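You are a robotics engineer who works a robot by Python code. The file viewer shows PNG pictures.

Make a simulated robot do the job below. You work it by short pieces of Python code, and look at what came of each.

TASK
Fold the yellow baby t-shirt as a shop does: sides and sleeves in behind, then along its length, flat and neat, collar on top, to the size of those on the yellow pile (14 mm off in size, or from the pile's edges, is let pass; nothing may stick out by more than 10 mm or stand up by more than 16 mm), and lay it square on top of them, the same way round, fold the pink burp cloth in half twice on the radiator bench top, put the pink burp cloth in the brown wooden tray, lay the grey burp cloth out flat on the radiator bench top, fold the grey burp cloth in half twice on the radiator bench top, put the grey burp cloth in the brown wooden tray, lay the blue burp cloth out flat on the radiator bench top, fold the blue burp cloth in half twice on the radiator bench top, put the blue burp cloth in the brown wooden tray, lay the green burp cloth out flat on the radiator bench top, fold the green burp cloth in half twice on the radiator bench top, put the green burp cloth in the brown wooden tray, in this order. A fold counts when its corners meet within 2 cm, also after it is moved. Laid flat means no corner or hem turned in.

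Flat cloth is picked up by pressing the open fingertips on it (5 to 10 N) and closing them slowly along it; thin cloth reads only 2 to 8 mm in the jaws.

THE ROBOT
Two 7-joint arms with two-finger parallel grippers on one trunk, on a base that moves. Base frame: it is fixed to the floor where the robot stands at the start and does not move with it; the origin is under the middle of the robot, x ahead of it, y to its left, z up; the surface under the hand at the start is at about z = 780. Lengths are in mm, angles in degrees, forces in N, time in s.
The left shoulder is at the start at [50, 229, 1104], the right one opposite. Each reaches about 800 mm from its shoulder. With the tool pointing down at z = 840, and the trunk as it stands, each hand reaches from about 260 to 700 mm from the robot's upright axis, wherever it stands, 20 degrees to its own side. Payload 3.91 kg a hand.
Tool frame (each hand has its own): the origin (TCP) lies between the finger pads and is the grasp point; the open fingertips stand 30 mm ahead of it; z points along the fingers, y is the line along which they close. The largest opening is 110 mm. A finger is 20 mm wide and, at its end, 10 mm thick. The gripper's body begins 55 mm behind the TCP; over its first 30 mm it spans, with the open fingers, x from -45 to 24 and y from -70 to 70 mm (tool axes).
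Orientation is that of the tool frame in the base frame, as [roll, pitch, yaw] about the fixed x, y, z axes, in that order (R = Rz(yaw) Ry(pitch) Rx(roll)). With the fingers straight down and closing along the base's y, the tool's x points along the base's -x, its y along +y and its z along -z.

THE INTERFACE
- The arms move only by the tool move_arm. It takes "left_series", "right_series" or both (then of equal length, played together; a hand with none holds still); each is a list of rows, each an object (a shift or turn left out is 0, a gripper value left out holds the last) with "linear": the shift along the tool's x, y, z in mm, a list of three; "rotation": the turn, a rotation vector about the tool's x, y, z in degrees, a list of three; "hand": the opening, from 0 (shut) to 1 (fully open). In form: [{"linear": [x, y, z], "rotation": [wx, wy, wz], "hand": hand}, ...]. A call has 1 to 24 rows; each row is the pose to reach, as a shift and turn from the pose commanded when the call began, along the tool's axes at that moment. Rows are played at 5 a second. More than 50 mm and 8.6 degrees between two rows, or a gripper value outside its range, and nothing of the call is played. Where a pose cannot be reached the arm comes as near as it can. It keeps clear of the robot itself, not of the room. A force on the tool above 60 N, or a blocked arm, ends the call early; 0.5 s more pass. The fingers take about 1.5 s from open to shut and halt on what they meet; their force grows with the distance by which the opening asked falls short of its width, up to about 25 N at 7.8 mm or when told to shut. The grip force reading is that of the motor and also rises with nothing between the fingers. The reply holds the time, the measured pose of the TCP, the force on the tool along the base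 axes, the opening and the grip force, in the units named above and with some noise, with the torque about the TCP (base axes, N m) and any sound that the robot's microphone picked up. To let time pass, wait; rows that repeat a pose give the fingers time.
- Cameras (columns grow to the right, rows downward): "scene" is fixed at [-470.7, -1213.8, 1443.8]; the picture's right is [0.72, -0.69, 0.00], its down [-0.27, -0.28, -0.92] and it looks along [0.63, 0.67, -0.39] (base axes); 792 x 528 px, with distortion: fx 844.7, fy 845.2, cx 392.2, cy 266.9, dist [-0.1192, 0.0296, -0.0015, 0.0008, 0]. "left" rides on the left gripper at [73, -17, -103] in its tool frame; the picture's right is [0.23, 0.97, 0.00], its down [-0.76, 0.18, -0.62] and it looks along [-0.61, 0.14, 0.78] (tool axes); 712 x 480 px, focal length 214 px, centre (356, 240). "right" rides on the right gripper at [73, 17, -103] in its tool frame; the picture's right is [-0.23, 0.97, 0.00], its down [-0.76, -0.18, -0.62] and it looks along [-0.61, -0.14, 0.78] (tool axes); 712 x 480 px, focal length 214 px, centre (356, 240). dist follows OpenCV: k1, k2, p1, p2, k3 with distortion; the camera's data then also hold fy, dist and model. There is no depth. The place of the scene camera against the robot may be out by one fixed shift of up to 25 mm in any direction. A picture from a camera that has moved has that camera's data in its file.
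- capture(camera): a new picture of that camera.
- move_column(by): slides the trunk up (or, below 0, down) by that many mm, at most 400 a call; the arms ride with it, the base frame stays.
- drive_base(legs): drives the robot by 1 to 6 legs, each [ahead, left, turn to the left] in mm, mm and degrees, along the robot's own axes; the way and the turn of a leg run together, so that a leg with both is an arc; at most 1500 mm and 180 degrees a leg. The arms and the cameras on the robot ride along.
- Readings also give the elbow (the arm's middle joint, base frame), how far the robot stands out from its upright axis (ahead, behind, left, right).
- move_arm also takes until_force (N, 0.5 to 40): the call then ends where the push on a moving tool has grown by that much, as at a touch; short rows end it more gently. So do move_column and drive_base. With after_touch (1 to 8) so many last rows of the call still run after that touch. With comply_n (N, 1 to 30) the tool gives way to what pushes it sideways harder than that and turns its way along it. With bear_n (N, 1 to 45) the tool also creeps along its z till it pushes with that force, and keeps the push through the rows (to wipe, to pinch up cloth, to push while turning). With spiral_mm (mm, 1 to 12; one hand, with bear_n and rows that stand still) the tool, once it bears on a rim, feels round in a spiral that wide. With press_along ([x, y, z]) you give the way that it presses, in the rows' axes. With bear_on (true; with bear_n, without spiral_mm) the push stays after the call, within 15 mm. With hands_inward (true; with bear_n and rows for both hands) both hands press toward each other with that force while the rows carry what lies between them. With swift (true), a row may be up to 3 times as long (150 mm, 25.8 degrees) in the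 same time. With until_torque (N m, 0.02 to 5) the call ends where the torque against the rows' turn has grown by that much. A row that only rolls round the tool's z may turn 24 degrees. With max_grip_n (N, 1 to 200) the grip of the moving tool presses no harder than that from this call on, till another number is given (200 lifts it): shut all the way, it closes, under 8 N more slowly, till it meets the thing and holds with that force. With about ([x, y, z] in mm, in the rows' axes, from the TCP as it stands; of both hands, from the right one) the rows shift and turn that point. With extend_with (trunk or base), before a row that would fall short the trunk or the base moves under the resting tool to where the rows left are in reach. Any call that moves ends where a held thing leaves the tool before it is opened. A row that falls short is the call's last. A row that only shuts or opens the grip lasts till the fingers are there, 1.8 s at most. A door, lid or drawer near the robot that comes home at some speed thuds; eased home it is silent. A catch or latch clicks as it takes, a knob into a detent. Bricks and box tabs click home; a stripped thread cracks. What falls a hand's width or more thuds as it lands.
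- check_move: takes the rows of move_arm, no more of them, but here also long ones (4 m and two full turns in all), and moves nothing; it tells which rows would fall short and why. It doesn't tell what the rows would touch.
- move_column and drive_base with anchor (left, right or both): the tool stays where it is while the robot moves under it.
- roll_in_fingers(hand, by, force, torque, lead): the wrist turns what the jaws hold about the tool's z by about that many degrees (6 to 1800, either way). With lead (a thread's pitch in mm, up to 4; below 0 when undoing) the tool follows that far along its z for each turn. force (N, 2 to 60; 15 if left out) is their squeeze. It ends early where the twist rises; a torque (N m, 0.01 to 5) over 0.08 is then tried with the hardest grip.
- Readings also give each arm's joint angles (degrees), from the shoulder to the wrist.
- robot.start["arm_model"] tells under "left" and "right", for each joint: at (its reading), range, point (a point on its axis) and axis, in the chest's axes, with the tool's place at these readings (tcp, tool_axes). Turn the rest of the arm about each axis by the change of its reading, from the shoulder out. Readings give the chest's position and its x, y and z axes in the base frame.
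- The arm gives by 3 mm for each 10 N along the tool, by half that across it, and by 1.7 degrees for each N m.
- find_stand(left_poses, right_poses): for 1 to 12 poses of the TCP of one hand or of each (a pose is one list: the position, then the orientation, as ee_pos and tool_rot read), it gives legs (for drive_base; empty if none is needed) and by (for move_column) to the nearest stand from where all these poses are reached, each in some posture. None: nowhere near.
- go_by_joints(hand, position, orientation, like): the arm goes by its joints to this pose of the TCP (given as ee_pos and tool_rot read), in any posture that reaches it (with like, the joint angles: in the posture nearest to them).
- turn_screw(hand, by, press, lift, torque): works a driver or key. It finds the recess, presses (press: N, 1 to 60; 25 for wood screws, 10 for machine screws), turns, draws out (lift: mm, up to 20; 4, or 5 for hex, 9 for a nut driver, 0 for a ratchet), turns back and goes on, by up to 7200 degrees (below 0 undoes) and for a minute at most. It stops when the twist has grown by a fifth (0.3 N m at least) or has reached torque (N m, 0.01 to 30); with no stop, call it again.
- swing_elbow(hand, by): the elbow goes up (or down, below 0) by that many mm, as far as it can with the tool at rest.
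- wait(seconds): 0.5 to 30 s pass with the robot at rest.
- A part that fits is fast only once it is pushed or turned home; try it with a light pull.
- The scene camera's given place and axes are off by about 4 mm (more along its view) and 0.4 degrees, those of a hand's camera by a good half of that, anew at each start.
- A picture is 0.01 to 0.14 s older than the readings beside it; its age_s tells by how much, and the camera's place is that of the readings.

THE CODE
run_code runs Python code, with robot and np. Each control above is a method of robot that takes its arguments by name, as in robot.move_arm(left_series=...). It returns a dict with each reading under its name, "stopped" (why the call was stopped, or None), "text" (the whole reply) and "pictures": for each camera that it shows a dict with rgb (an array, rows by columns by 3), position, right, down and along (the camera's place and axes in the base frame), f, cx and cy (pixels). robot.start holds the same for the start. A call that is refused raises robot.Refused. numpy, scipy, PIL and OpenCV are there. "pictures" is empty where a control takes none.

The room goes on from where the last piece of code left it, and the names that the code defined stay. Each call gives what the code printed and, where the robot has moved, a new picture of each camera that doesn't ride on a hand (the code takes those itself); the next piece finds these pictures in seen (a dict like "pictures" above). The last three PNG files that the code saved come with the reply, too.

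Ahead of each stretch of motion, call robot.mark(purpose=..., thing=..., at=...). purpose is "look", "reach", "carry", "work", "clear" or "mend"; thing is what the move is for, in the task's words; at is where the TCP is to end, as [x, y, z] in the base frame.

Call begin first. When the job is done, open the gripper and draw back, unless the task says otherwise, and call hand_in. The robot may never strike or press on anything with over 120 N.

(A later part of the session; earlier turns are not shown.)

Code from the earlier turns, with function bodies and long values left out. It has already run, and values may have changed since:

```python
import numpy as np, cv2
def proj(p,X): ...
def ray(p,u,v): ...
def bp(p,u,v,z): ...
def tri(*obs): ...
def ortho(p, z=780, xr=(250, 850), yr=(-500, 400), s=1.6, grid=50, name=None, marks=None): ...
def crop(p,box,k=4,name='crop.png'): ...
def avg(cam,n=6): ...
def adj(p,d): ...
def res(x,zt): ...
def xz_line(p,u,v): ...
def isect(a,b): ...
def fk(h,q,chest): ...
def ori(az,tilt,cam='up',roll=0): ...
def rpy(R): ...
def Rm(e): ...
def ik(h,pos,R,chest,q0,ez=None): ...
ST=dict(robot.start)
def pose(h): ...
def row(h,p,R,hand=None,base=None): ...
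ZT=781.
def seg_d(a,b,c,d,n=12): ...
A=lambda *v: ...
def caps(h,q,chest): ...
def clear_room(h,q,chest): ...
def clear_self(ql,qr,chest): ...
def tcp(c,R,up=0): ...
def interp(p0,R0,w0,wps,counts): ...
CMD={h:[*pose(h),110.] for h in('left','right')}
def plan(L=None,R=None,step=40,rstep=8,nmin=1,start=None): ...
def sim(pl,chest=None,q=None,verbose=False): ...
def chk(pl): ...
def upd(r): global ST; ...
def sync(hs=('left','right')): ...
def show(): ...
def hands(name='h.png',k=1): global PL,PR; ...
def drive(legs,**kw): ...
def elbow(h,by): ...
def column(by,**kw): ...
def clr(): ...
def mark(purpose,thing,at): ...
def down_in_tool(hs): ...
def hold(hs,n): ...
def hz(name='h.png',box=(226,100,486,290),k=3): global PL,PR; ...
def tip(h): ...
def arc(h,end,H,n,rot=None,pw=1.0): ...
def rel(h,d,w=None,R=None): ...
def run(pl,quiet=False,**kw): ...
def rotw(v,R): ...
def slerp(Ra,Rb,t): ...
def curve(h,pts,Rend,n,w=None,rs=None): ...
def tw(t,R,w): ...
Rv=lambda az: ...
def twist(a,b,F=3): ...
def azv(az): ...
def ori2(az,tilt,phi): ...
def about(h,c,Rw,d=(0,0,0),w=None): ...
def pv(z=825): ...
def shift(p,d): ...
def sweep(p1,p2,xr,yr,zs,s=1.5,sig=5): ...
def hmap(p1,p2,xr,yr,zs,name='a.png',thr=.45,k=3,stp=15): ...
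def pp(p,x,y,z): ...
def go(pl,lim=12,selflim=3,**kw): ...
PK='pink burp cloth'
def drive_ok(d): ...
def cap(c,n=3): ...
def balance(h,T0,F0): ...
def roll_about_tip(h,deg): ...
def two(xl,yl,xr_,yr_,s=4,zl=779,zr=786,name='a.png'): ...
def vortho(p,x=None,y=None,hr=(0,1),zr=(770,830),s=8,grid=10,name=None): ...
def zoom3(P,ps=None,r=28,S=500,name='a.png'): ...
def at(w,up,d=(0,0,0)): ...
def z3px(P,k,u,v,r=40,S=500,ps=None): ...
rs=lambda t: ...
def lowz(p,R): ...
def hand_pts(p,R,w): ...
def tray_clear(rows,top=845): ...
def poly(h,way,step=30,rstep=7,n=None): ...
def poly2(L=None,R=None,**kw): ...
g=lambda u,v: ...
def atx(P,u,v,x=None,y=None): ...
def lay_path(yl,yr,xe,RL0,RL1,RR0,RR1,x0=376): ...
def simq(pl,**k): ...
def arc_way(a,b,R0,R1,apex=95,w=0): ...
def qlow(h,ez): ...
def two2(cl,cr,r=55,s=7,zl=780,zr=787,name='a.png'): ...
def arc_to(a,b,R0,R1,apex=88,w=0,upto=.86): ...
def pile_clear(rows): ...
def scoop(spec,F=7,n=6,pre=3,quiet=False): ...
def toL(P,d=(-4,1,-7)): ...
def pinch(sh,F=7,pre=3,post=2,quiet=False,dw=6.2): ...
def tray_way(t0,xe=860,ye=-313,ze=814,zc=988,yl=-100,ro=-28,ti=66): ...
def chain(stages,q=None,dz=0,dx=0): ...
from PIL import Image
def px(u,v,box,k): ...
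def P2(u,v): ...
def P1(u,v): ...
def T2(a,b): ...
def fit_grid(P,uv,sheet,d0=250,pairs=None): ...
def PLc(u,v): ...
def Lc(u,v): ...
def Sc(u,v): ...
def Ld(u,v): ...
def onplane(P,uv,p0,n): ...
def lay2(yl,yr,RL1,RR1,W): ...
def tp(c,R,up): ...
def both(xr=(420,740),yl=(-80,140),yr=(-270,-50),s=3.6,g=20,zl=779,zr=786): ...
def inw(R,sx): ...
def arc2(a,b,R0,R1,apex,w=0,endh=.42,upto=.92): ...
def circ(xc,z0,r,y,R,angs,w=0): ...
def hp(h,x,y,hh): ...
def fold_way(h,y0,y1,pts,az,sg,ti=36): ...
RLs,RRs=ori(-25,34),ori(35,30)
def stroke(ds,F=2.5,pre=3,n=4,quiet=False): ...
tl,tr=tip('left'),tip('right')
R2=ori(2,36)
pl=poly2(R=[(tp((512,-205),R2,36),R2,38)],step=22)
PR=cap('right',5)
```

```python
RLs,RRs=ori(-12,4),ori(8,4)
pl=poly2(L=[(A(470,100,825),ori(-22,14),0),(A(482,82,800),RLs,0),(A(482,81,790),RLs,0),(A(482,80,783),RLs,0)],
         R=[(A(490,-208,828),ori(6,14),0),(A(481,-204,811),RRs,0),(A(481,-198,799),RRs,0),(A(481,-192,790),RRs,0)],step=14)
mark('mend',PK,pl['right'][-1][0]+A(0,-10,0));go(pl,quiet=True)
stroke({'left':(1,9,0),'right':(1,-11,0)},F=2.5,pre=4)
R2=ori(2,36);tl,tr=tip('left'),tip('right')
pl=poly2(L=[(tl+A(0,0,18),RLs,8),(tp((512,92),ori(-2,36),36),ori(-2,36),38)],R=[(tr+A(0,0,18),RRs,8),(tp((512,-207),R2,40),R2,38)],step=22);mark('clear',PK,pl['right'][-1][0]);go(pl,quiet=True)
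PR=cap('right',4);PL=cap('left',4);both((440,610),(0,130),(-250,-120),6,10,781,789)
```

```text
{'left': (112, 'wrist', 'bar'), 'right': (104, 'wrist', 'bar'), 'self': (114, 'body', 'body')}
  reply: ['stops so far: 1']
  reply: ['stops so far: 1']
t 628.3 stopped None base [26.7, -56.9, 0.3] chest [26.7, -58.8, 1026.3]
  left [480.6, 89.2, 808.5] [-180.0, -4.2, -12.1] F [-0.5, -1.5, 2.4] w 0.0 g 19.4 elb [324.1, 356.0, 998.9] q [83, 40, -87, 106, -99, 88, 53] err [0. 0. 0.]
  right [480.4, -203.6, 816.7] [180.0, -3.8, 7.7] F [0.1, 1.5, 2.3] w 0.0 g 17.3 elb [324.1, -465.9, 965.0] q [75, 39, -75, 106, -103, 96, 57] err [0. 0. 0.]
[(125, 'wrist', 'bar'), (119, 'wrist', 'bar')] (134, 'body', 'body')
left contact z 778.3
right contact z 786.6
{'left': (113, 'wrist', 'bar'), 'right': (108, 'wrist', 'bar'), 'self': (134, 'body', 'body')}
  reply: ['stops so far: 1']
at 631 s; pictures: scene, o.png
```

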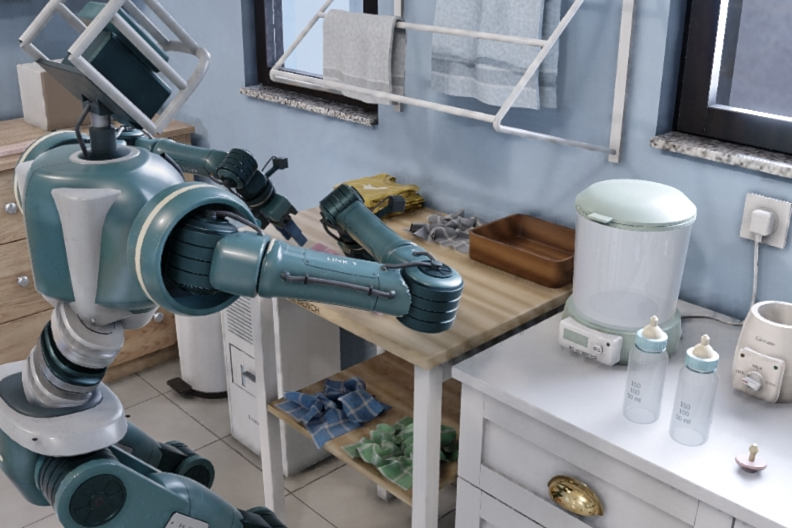

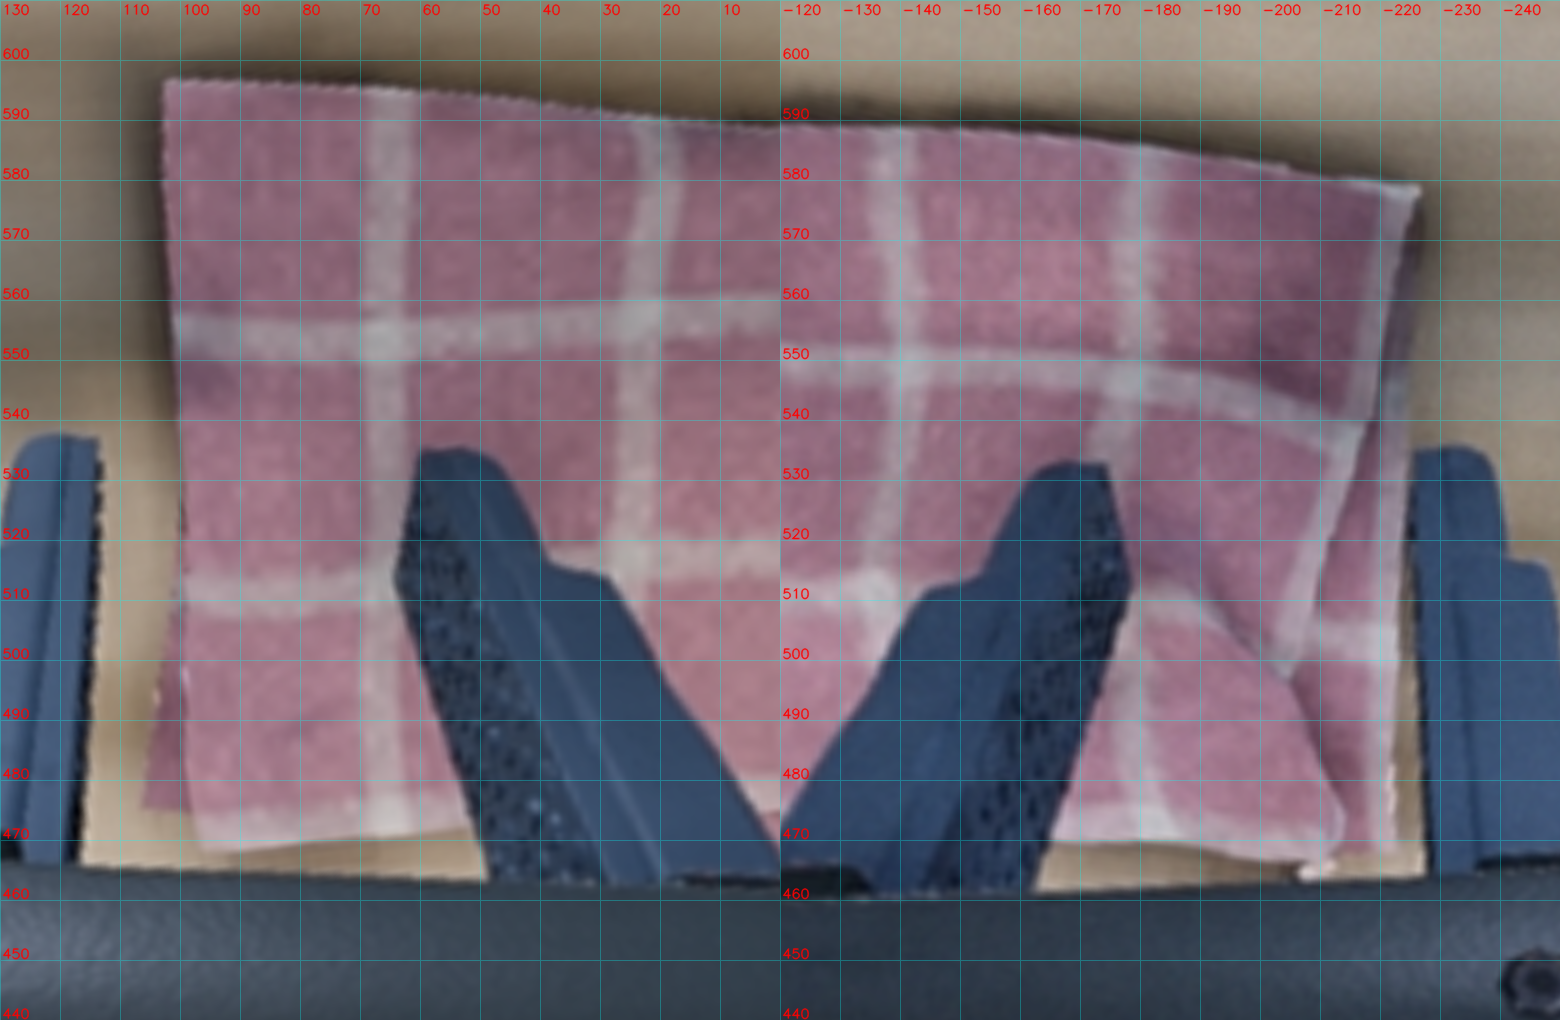

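```python
Rg=ori2(1,36,3)
cr=(505,-208)
RLw=ori(-75,50)
pl=poly2(L=[(A(505,150,840),ori(-35,42),30),(A(500,250,850),RLw,30)],R=[(tp(cr,Rg,22),Rg,40),(tp(cr,Rg,10),Rg,40)],step=24)
mark('reach',PK,pl['right'][-1][0]);go(pl,quiet=True)
PR=cap('right',4);ortho(PR,788,(460,560),(-250,-160),9,10,'o.png')
```

```text
{'left': (132, 'cam', 'lstrut'), 'right': (152, 'cam', 'bar'), 'self': (158, 'body', 'body')}
  reply: ['stops so far: 1']
at 633 s; pictures: scene, o.png
```

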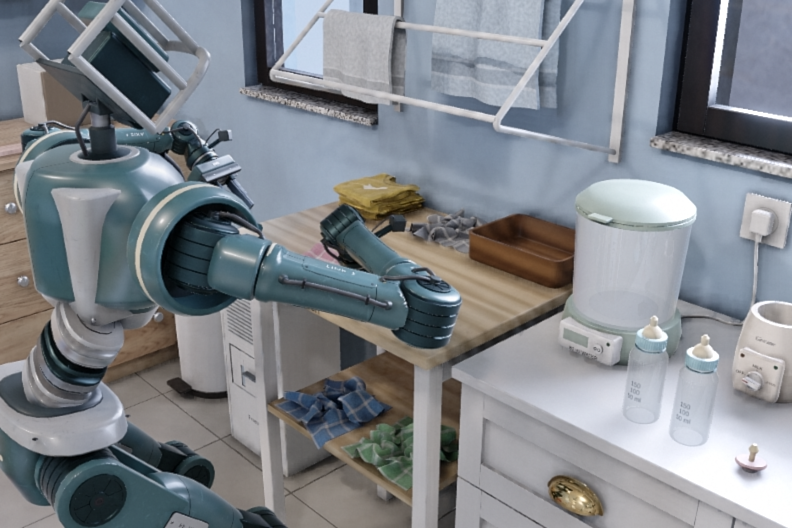

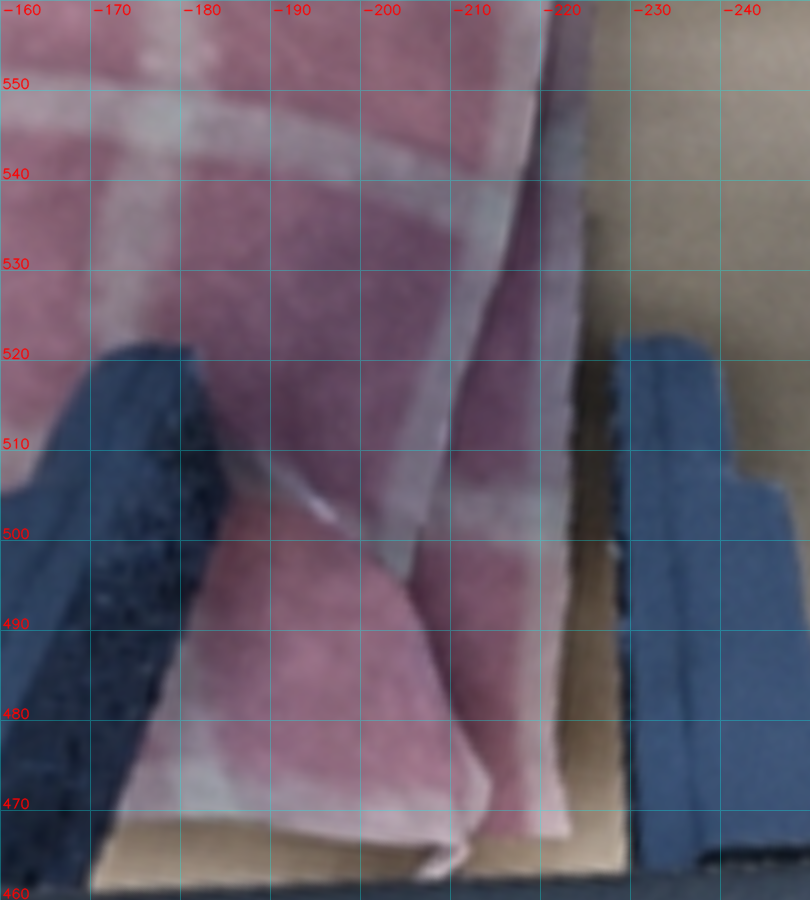

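```python
def pinch2(sh,F=6.5,pre=3,post=3,dw=6.5):
    w0=max(CMD[h][2] for h in sh);n=max(int(round((w0-13)/dw)),1);pl={}
    for h,d in sh.items():
        p,R,w=CMD[h];d=np.asarray(d,float);ws=list(np.linspace(w,13,n+1)[1:])
        rows=[(p.copy(),R,w)]*pre+[(p+d*(w-x)/(w-2),R,x) for x in ws]
        f=(w-13)/(w-2);rows+=[(p+d*(f+1)/2,R,0),(p+d,R,0)]+[(p+d,R,0)]*post;pl[h]=rows
    run(pl,bear_n=F,press_along=down_in_tool(list(sh)),quiet=True)
    for h in sh: print(h,'contact z',round(pose(h)[0][2]-tcp((0,0),CMD[h][1])[2]+ZT,1),'w',ST[h+'_gripper opening'] if h+'_gripper opening' in ST else '')
    show()
print([k for k in ST if 'right' in k])
mark('work',PK,CMD['right'][0]+A(0,17,0))
pinch2({'right':A(0,17,0)})
PR=cap('right',3);crop(PR,(280,150,420,290),6,'c.png')
```

```text
['right_ee_pos', 'right_tool_rot', 'right_ft_force', 'right_wrist_torque', 'right_width', 'right_grasp_force', 'right_joint angles', 'right_elbow', "right joints allow a turn about the tool's z of", 'right_mean force', 'stopped in row 4 (right hand)', 'stopped in row 6 (right hand)', 'right_still pressing with', 'right hand out of reach, approached as far as the arm can', 'stopped in row 7 (right hand)', 'stopped in row 1 (right hand)']
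  reply: ['stops so far: 1']
right contact z 785.5 w 
t 636.0 stopped None base [26.8, -56.9, 0.3] chest [26.6, -58.8, 1026.5]
  left [493.8, 273.0, 867.5] [179.8, -50.0, -74.6] F [0.2, -0.2, -0.2] w 30.0 g 0.1 elb [161.0, 469.1, 1012.1] q [79, 78, -83, 92, -45, 65, -73] err [-0.3  0.8 -1.8]
  right [493.7, -193.5, 814.4] [-176.4, -36.2, -1.3] F [0.8, -2.5, 5.9] w 3.0 g 25.1 elb [297.0, -489.9, 941.9] q [68, 44, -78, 124, -140, 85, 77] err [0. 0. 0.]
at 636 s; pictures: scene, c.png
```

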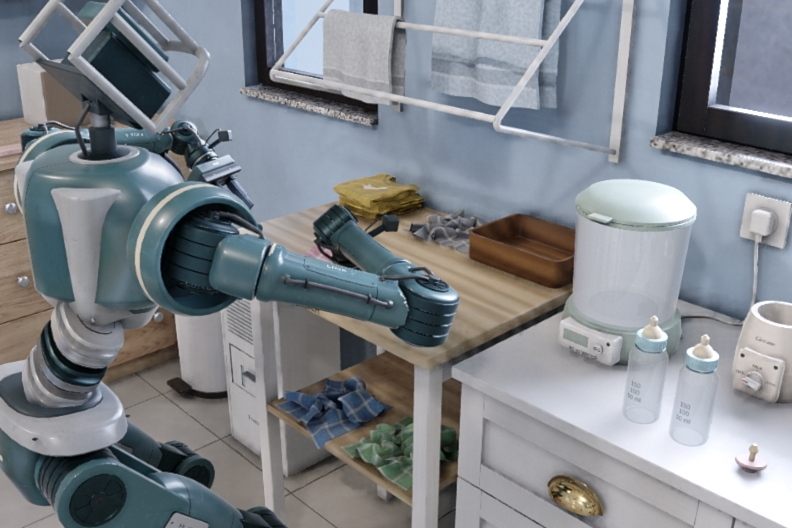

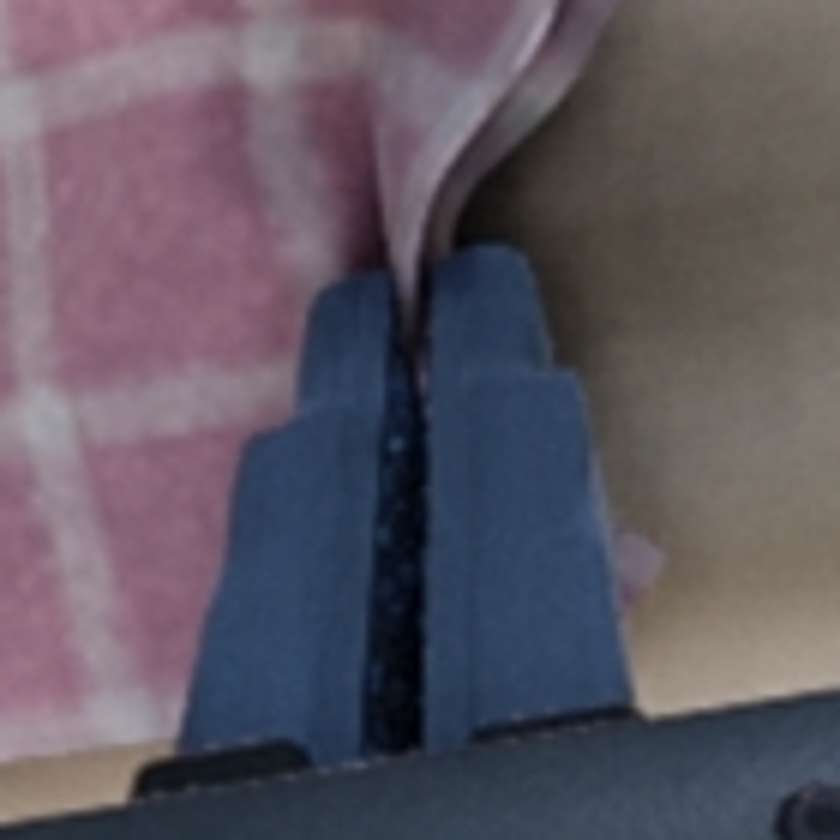

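```python
t0=tip('right');print(t0)
P=[(-186,28,0),(-160,66,-3),(-110,92,-10),(-45,82,-17),(5,56,-20),(35,38,-20)]
way=[(hp('right',t0[0]+7*min(1,(y+190)/220),y,hh),ori2(0,36,ro),0) for y,hh,ro in P]
pl=poly2(R=way,step=22);mark('work',PK,pl['right'][-1][0]);go(pl)
PR=cap('right',4);PL=cap('left',4);ortho(PR,788,(440,620),(-110,130),6,10,'o.png');crop(PL,(200,0,480,160),5,'c.png')
```

```text
[ 511.42139226 -192.01795409  790.23896119]
{'right': (105, 'cam', 'bar'), 'self': (104, 'fing', 'body')}
  reply: ['stops so far: 1']
t 639.3 stopped None base [26.7, -56.9, 0.3] chest [26.9, -58.9, 1026.8]
  left [494.1, 272.9, 867.4] [179.7, -50.0, -74.5] F [0.4, -0.7, 0.0] w 30.0 g 0.0 elb [161.0, 469.1, 1012.1] q [79, 78, -83, 92, -45, 65, -73] err [ 0.   0.7 -1.9]
  right [500.1, 43.5, 848.0] [156.3, -33.4, 13.7] F [0.6, -0.7, 0.5] w 3.0 g 25.0 elb [376.0, -200.9, 1040.9] q [93, -12, -100, 80, -121, 99, 85] err [0. 0. 0.]
[(138, 'cam', 'lstrut'), (152, 'cam', 'bar')] (105, 'fing', 'body')
at 639 s; pictures: scene, o.png, c.png
```

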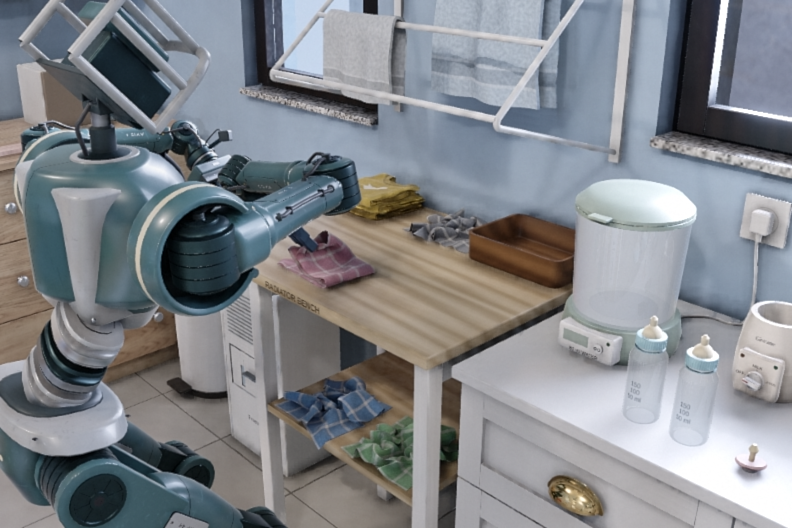

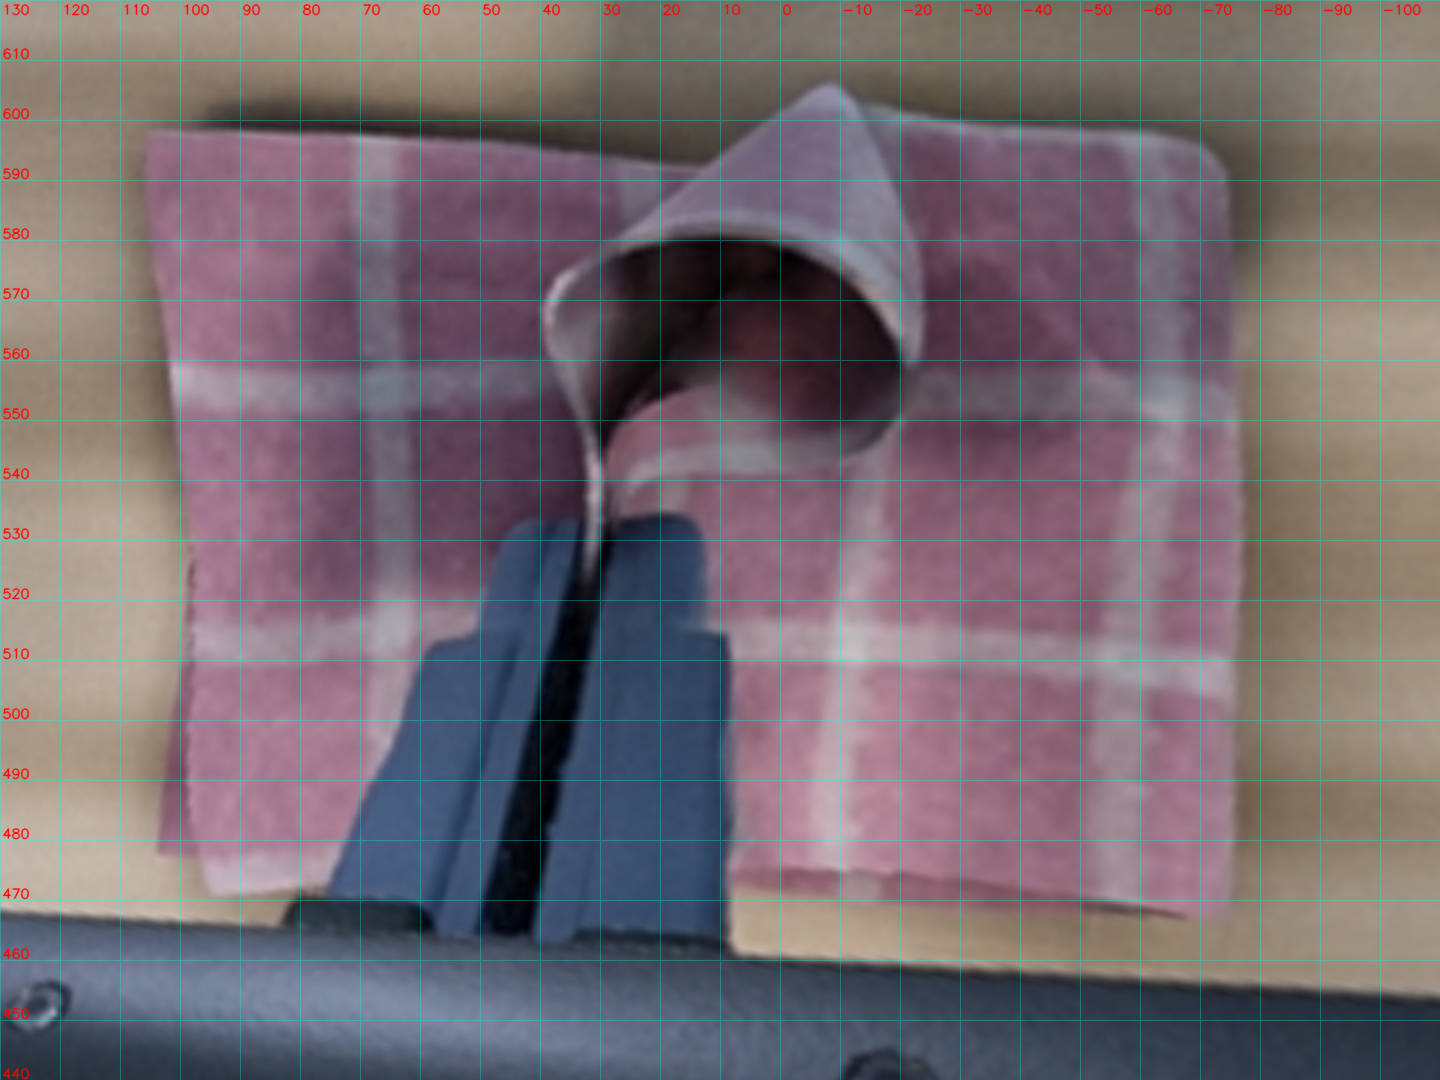

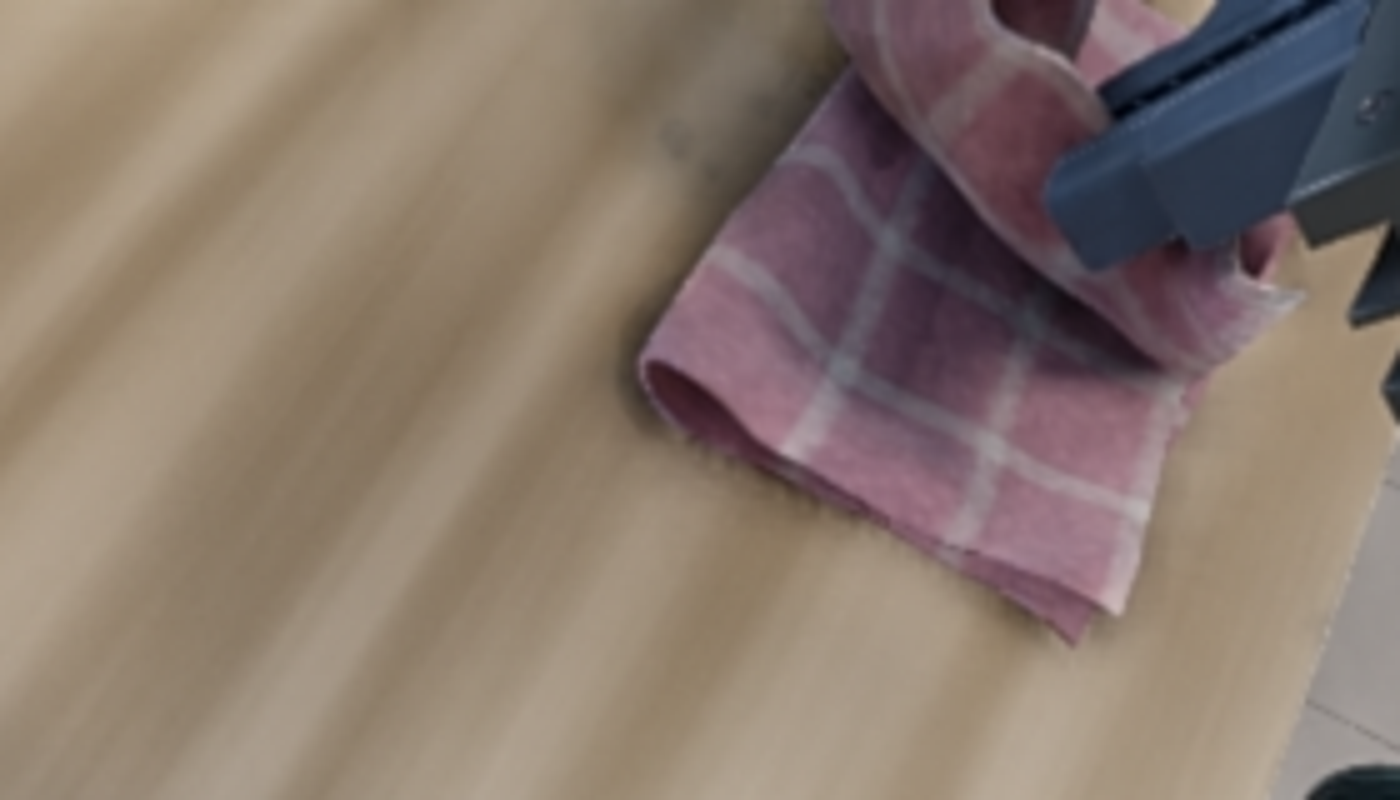

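```python
Re=ori2(0,36,-24);x=tip('right')[0]
pl=poly2(R=[(hp('right',x,55,22),ori2(0,36,-22),0),(hp('right',x,68,13),Re,0),(hp('right',x,72,10),Re,0)],step=14);print(lowz(*pl['right'][-1][:2]))
mark('work',PK,pl['right'][-1][0]);go(pl,quiet=True)
tr=tip('right');mark('clear',PK,tr+A(0,30,60))
run({'right':[(CMD['right'][0]+A(0,dy,dz),Re,w) for w,dy,dz in((14,0,1),(16,0,2),(16,0,2))]},quiet=True)
pl=poly2(R=[(tr+A(0,22,5),Re,16),(tr+A(0,42,8),Re,16),(tr+A(-4,48,30),ori2(0,36,-14),24),(tr+A(-4,28,55),ori2(0,36,-3),40)],step=16);go(pl)
PR=cap('right',4);PL=cap('left',4);ortho(PR,790,(440,620),(-90,150),6,10,'o.png');crop(PL,(240,0,520,160),5,'c.png')
```

```text
810.1861233873312
{'right': (159, 'cam', 'bar'), 'self': (63, 'fing', 'body')}
  reply: ['stops so far: 1']
  reply: ['stops so far: 1']
sim 7 rows {'right': (126, 'cam', 'bar', 6), 'righterr': np.float64(30.5), 'self': (51, 'fing', 'body', 3)}
check: right hand would fall short: row 1, 2, 3, 4, 5 (row 1: joint 2 at its end (1 is at the shoulder); short by 6.0 mm and 0.0 degrees; another posture of the arm reaches the last pose; with extend_with the robot looks for a place from which the rows are in reach)

Traceback (most recent call last):
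  File "code283", line 6, in <module>
    pl=poly2(R=[(tr+A(0,22,5),Re,16),(tr+A(0,42,8),Re,16),(tr+A(-4,48,30),ori2(0,36,-14),24),(tr+A(-4,28,55),ori2(0,36,-3),40)],step=16);go(pl)
                                                                                                                                         ~~^^^^
  File "code57", line 8, in go
    if bad: print(t);raise RuntimeError('not run: %s'%bad)
                     ^^^^^^^^^^^^^^^^^^^^^^^^^^^^^^^^^^^^^
RuntimeError: not run: ['reach']
at 642 s; pictures: scene
```

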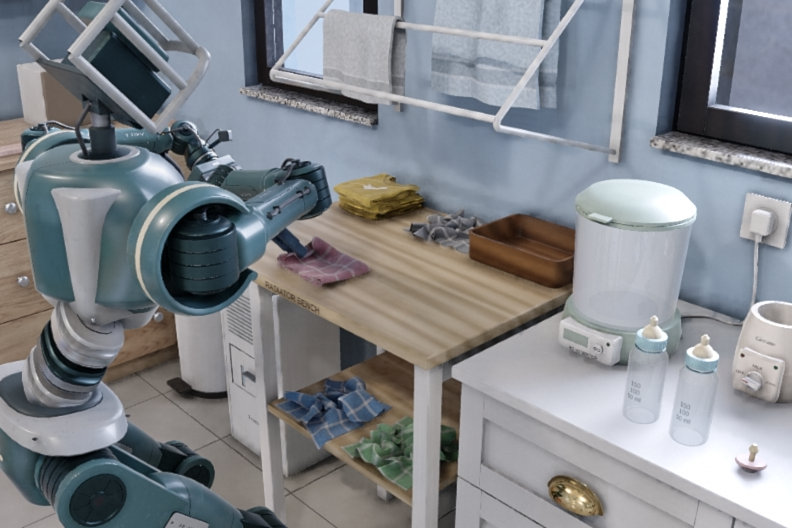

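```python
pl=poly2(R=[(tr+A(0,22,4),ori2(4,36,-16),16),(tr+A(0,42,6),ori2(10,36,-8),16),(tr+A(-4,48,30),ori2(10,36,-4),24),(tr+A(-4,22,55),ori2(3,36,-2),42)],step=16);go(pl)
PR=cap('right',4);PL=cap('left',4);ortho(PR,790,(440,620),(-90,150),6,10,'o.png');crop(PL,(240,0,520,160),5,'c.png')
```

```text
{'right': (126, 'cam', 'bar'), 'self': (59, 'fing', 'body')}
  reply: ['stops so far: 1']
t 643.9 stopped None base [26.7, -56.9, 0.3] chest [27.0, -58.7, 1026.7]
  left [494.0, 273.1, 867.2] [179.7, -50.0, -74.5] F [0.2, -0.5, -0.2] w 30.0 g 0.0 elb [161.0, 469.1, 1012.1] q [79, 78, -83, 92, -45, 65, -73] err [-0.1  0.9 -2.1]
  right [495.4, 93.7, 878.5] [177.0, -35.9, 5.1] F [0.4, -0.7, -0.2] w 42.2 g 0.0 elb [376.9, -207.1, 1044.0] q [93, -11, -92, 81, -122, 90, 89] err [-0.6 -0.2 -0.8]
[(138, 'cam', 'lstrut'), (126, 'cam', 'bar')] (97, 'fing', 'body')
at 644 s; pictures: scene, o.png, c.png
```

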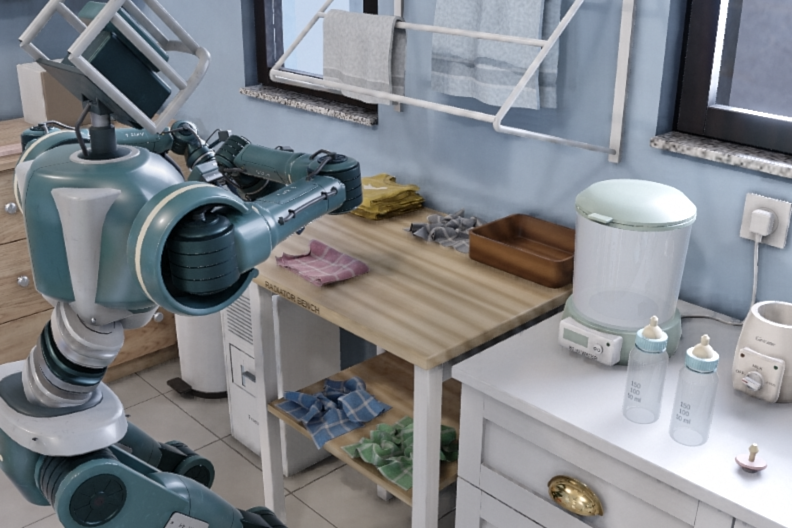

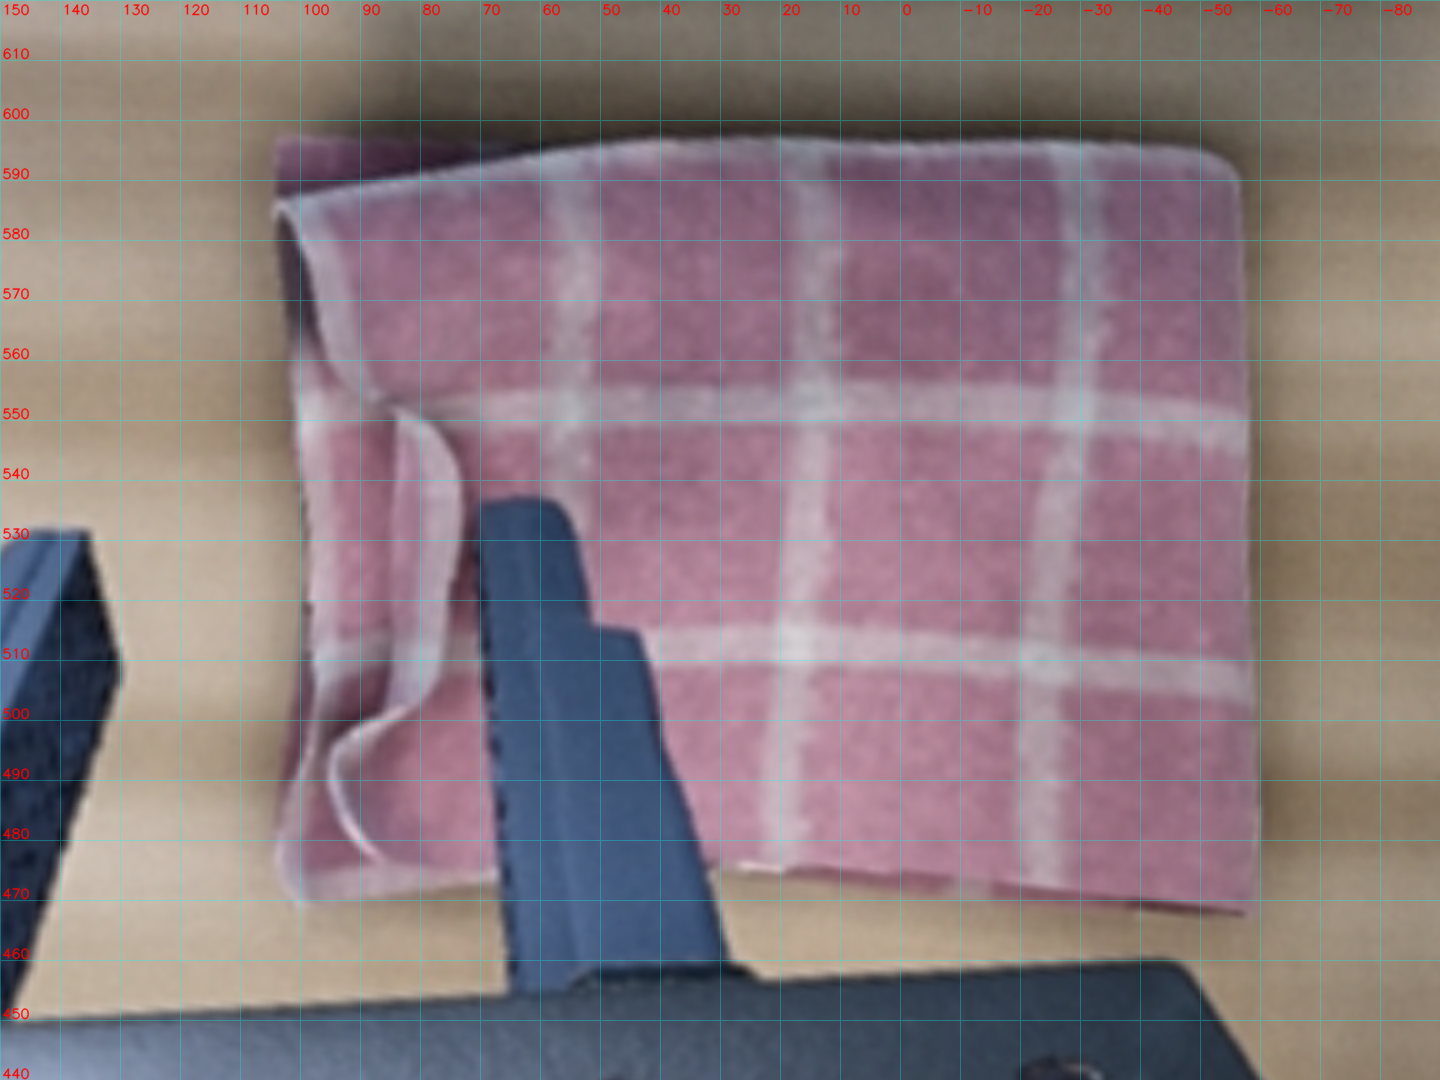

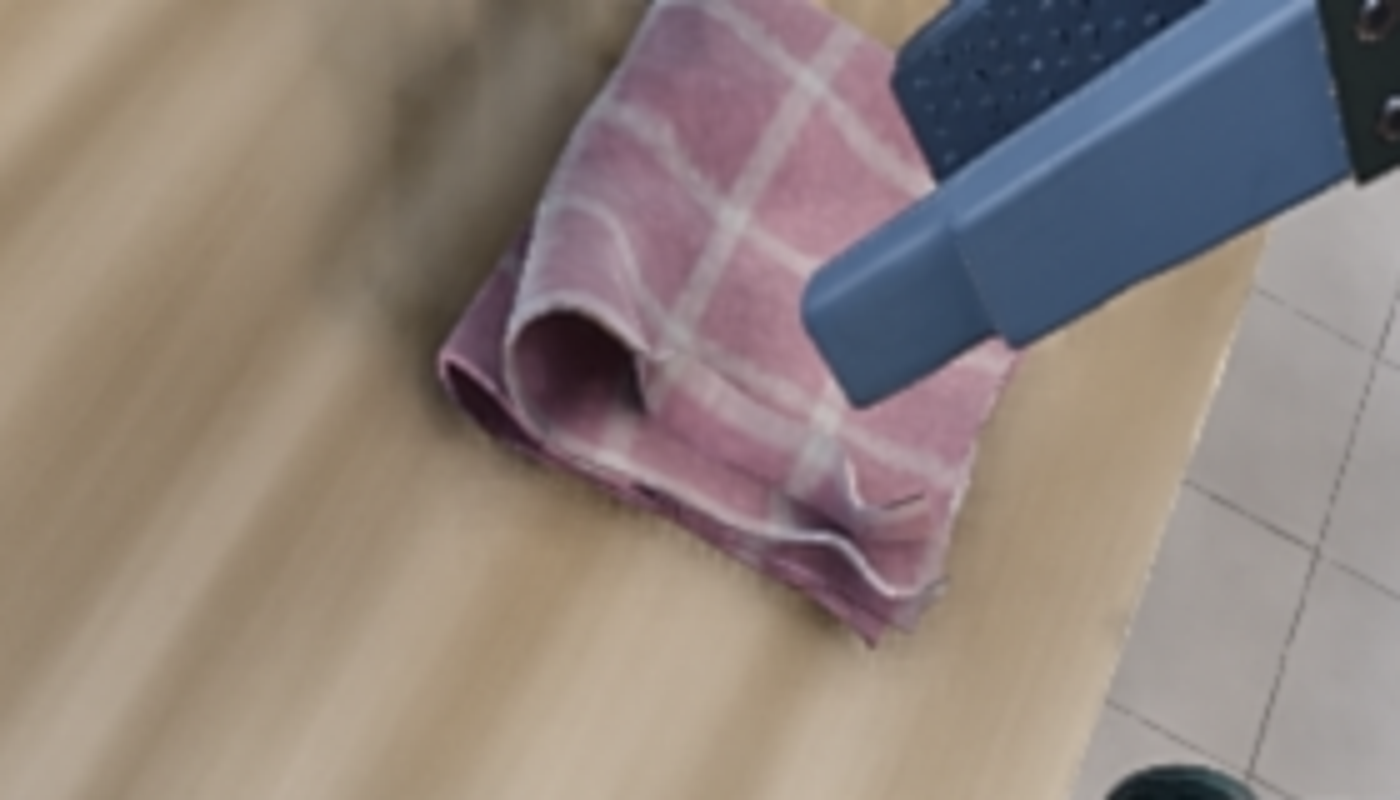

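```python
PR=cap('right',6);PL=cap('left',6)
u=proj(PR,A(480,92,795));print(u);v=proj(PL,A(478,97,786));print(v)
bR=(int(u[0])-35,int(u[1])-45,int(u[0])+35,int(u[1])+25);bL=(int(v[0])-30,int(v[1])-35,int(v[0])+25,int(v[1])+20);print(bR,bL)
crop(PR,bR,14,'c.png');crop(PL,bL,18,'c2.png')
```

```text
[365.71262098 246.11238202]
[416.66379828 117.75919369]
(330, 201, 400, 271) (386, 82, 441, 137)
at 644 s; pictures: c.png, c2.png
```

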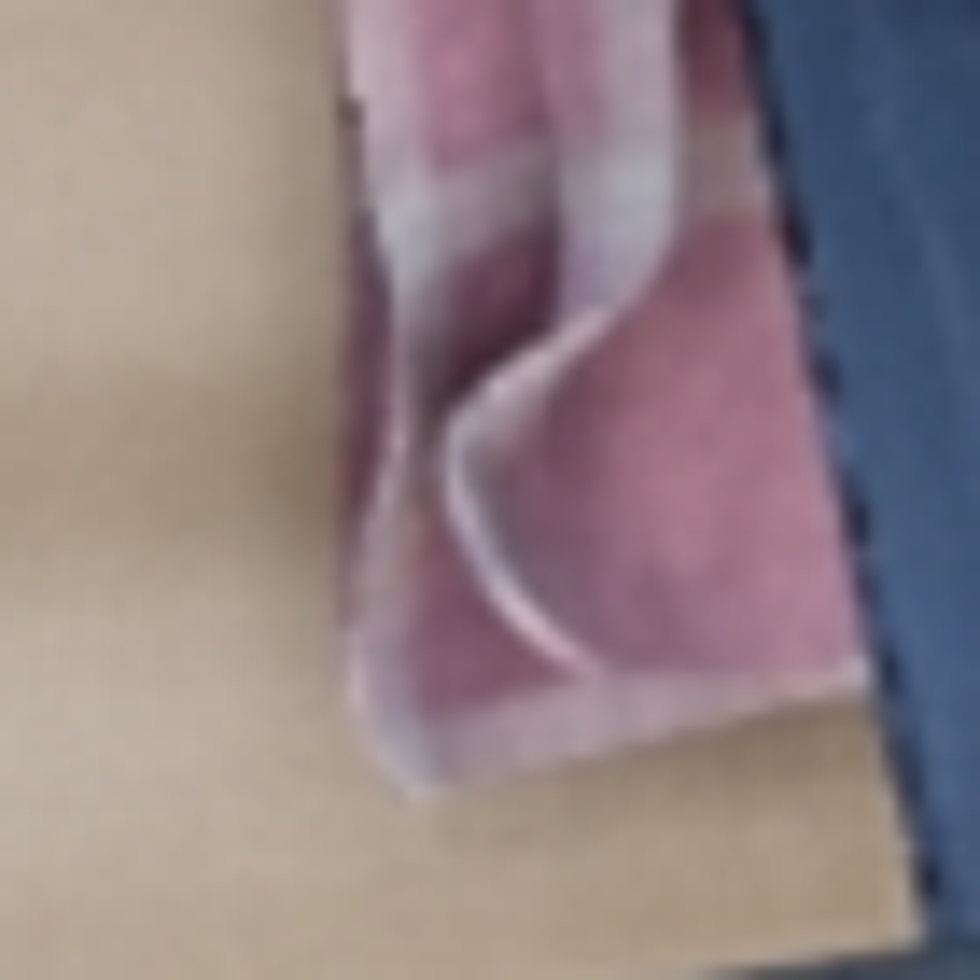

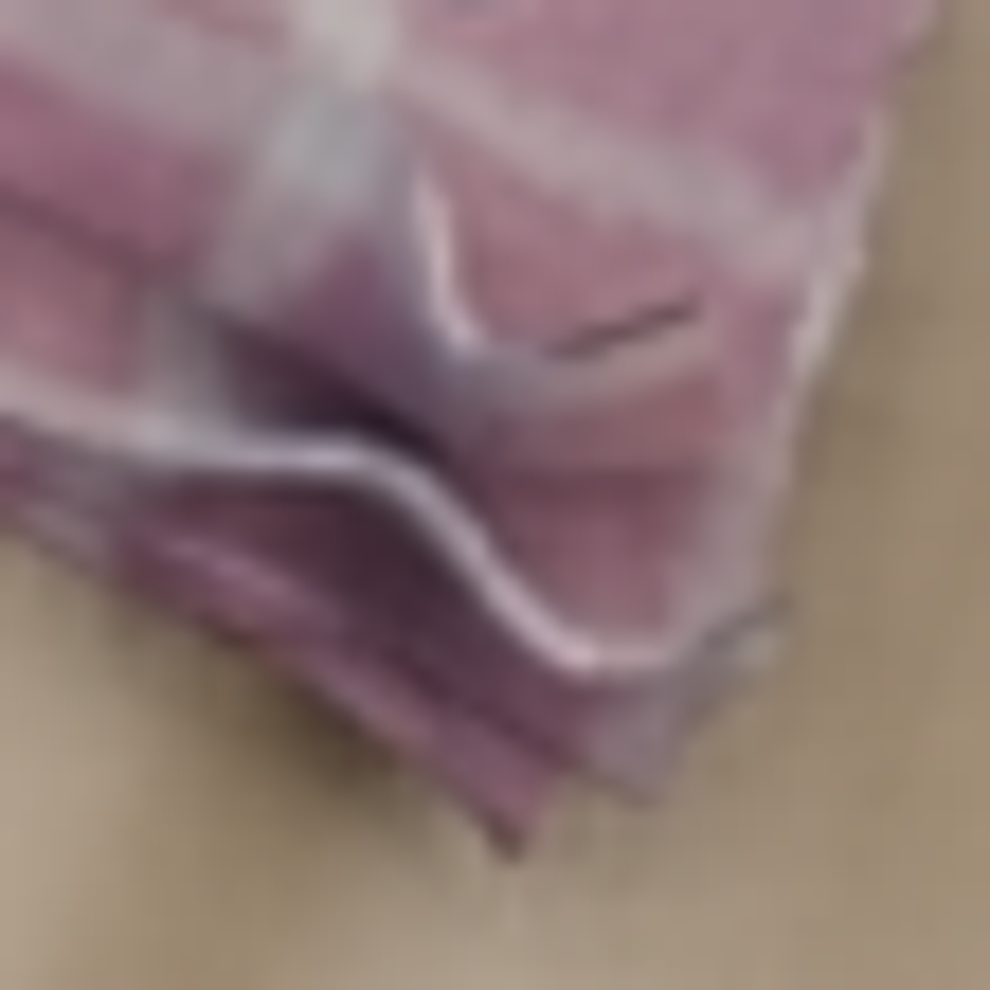

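```python
PRl=toL(PR)
def cR(u,v): return (bR[0]+u/14,bR[1]+v/14)
def cL(u,v): return (bL[0]+u/18,bL[1]+v/18)
print('top',tri((PRl,*cR(605,672)),(PL,*cL(705,310))))
print('third',tri((PRl,*cR(415,800)),(PL,*cL(790,600))))
print('third bend',tri((PRl,*cR(352,650)),(PL,*cL(585,660))))
print('curl top',tri((PRl,*cR(660,220)),(PL,*cL(345,100))))
print('bottom',bp(PL,*cL(512,860),779).round(1),'second',bp(PL,*cL(655,797),781).round(1))
```

```text
top (array([476.5,  85.6, 801.6]), [3.0, 3.0])
third (array([466.7,  99.4, 799.1]), [0.4, 0.4])
third bend (array([476.3, 103.1, 791.9]), [0.1, 0.1])
curl top (array([503.8,  78.4, 796. ]), [1.1, 1.1])
bottom [473.8 106.6 779. ] second [467.   98.7 781. ]
at 644 s; pictures: none, as the robot has not moved
```

```python
RRa,RLi=ori(62,38),ori(-86,26)
pl=poly2(L=[(A(500,160,850),ori(-82,38),28),(tp((499,75),RLi,42),RLi,28),(tp((499,60),RLi,22),RLi,28),(tp((499,60),RLi,5),RLi,28)],
         R=[(A(515,30,850),ori(25,37),20),(tp((515,-32),RRa,36),RRa,0),(tp((515,-35),RRa,22),RRa,0),(tp((515,-35),RRa,11),RRa,0)],step=22)
mark('mend',PK,pl['left'][-1][0]+A(0,52,0));go(pl,quiet=True)
h={'left':[(CMD['left'][0].copy(),RLi,28)]*3+[(CMD['left'][0]+A(0,52*i/7,0),RLi,28) for i in range(1,8)]}
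run({'right':[(CMD['right'][0].copy(),RRa,0)]*4},bear_n=5,bear_on=True,press_along=down_in_tool(['right']),quiet=True)
run(h,bear_n=1.5,press_along=down_in_tool(['left']))
print('z',[round(pose(k)[0][2]-tcp((0,0),CMD[k][1])[2]+ZT,1) for k in('left','right')])
PR=cap('right',4);PL=cap('left',4);a=ortho(PL,783,(440,620),(-20,140),5,10);b=ortho(PR,790,(440,620),(-20,140),5,10);Image.fromarray(np.hstack([a,b])).save('o.png')
```

```text
{'left': (83, 'wrist', 'lstrut'), 'right': (126, 'cam', 'bar'), 'self': (49, 'fing', 'fing')}
  reply: ['stops so far: 1']
  reply: ['stops so far: 1']
  reply: ['stops so far: 1']
t 650.1 stopped None base [26.7, -56.9, 0.3] chest [26.6, -58.8, 1026.6]
  left [498.1, 118.7, 811.2] [-180.0, -26.2, -86.1] F [0.1, -0.4, 0.3] w 27.0 g 0.2 elb [275.0, 408.1, 1008.2] q [85, 54, -91, 101, -76, 65, -43] err [0. 0. 0.]
  right [509.3, -45.5, 815.6] [179.5, -37.9, 62.6] F [-0.6, -1.6, 5.1] w 0.0 g 19.6 elb [352.1, -428.9, 999.0] q [85, 31, -95, 104, -106, 47, 16] err [ 0.   0.2 -0.1]
[(123, 'wrist', 'lstrut'), (159, 'wrist', 'bar')] (101, 'fing', 'fing')
z [np.float64(780.8), np.float64(787.0)]
at 650 s; pictures: scene, o.png
```

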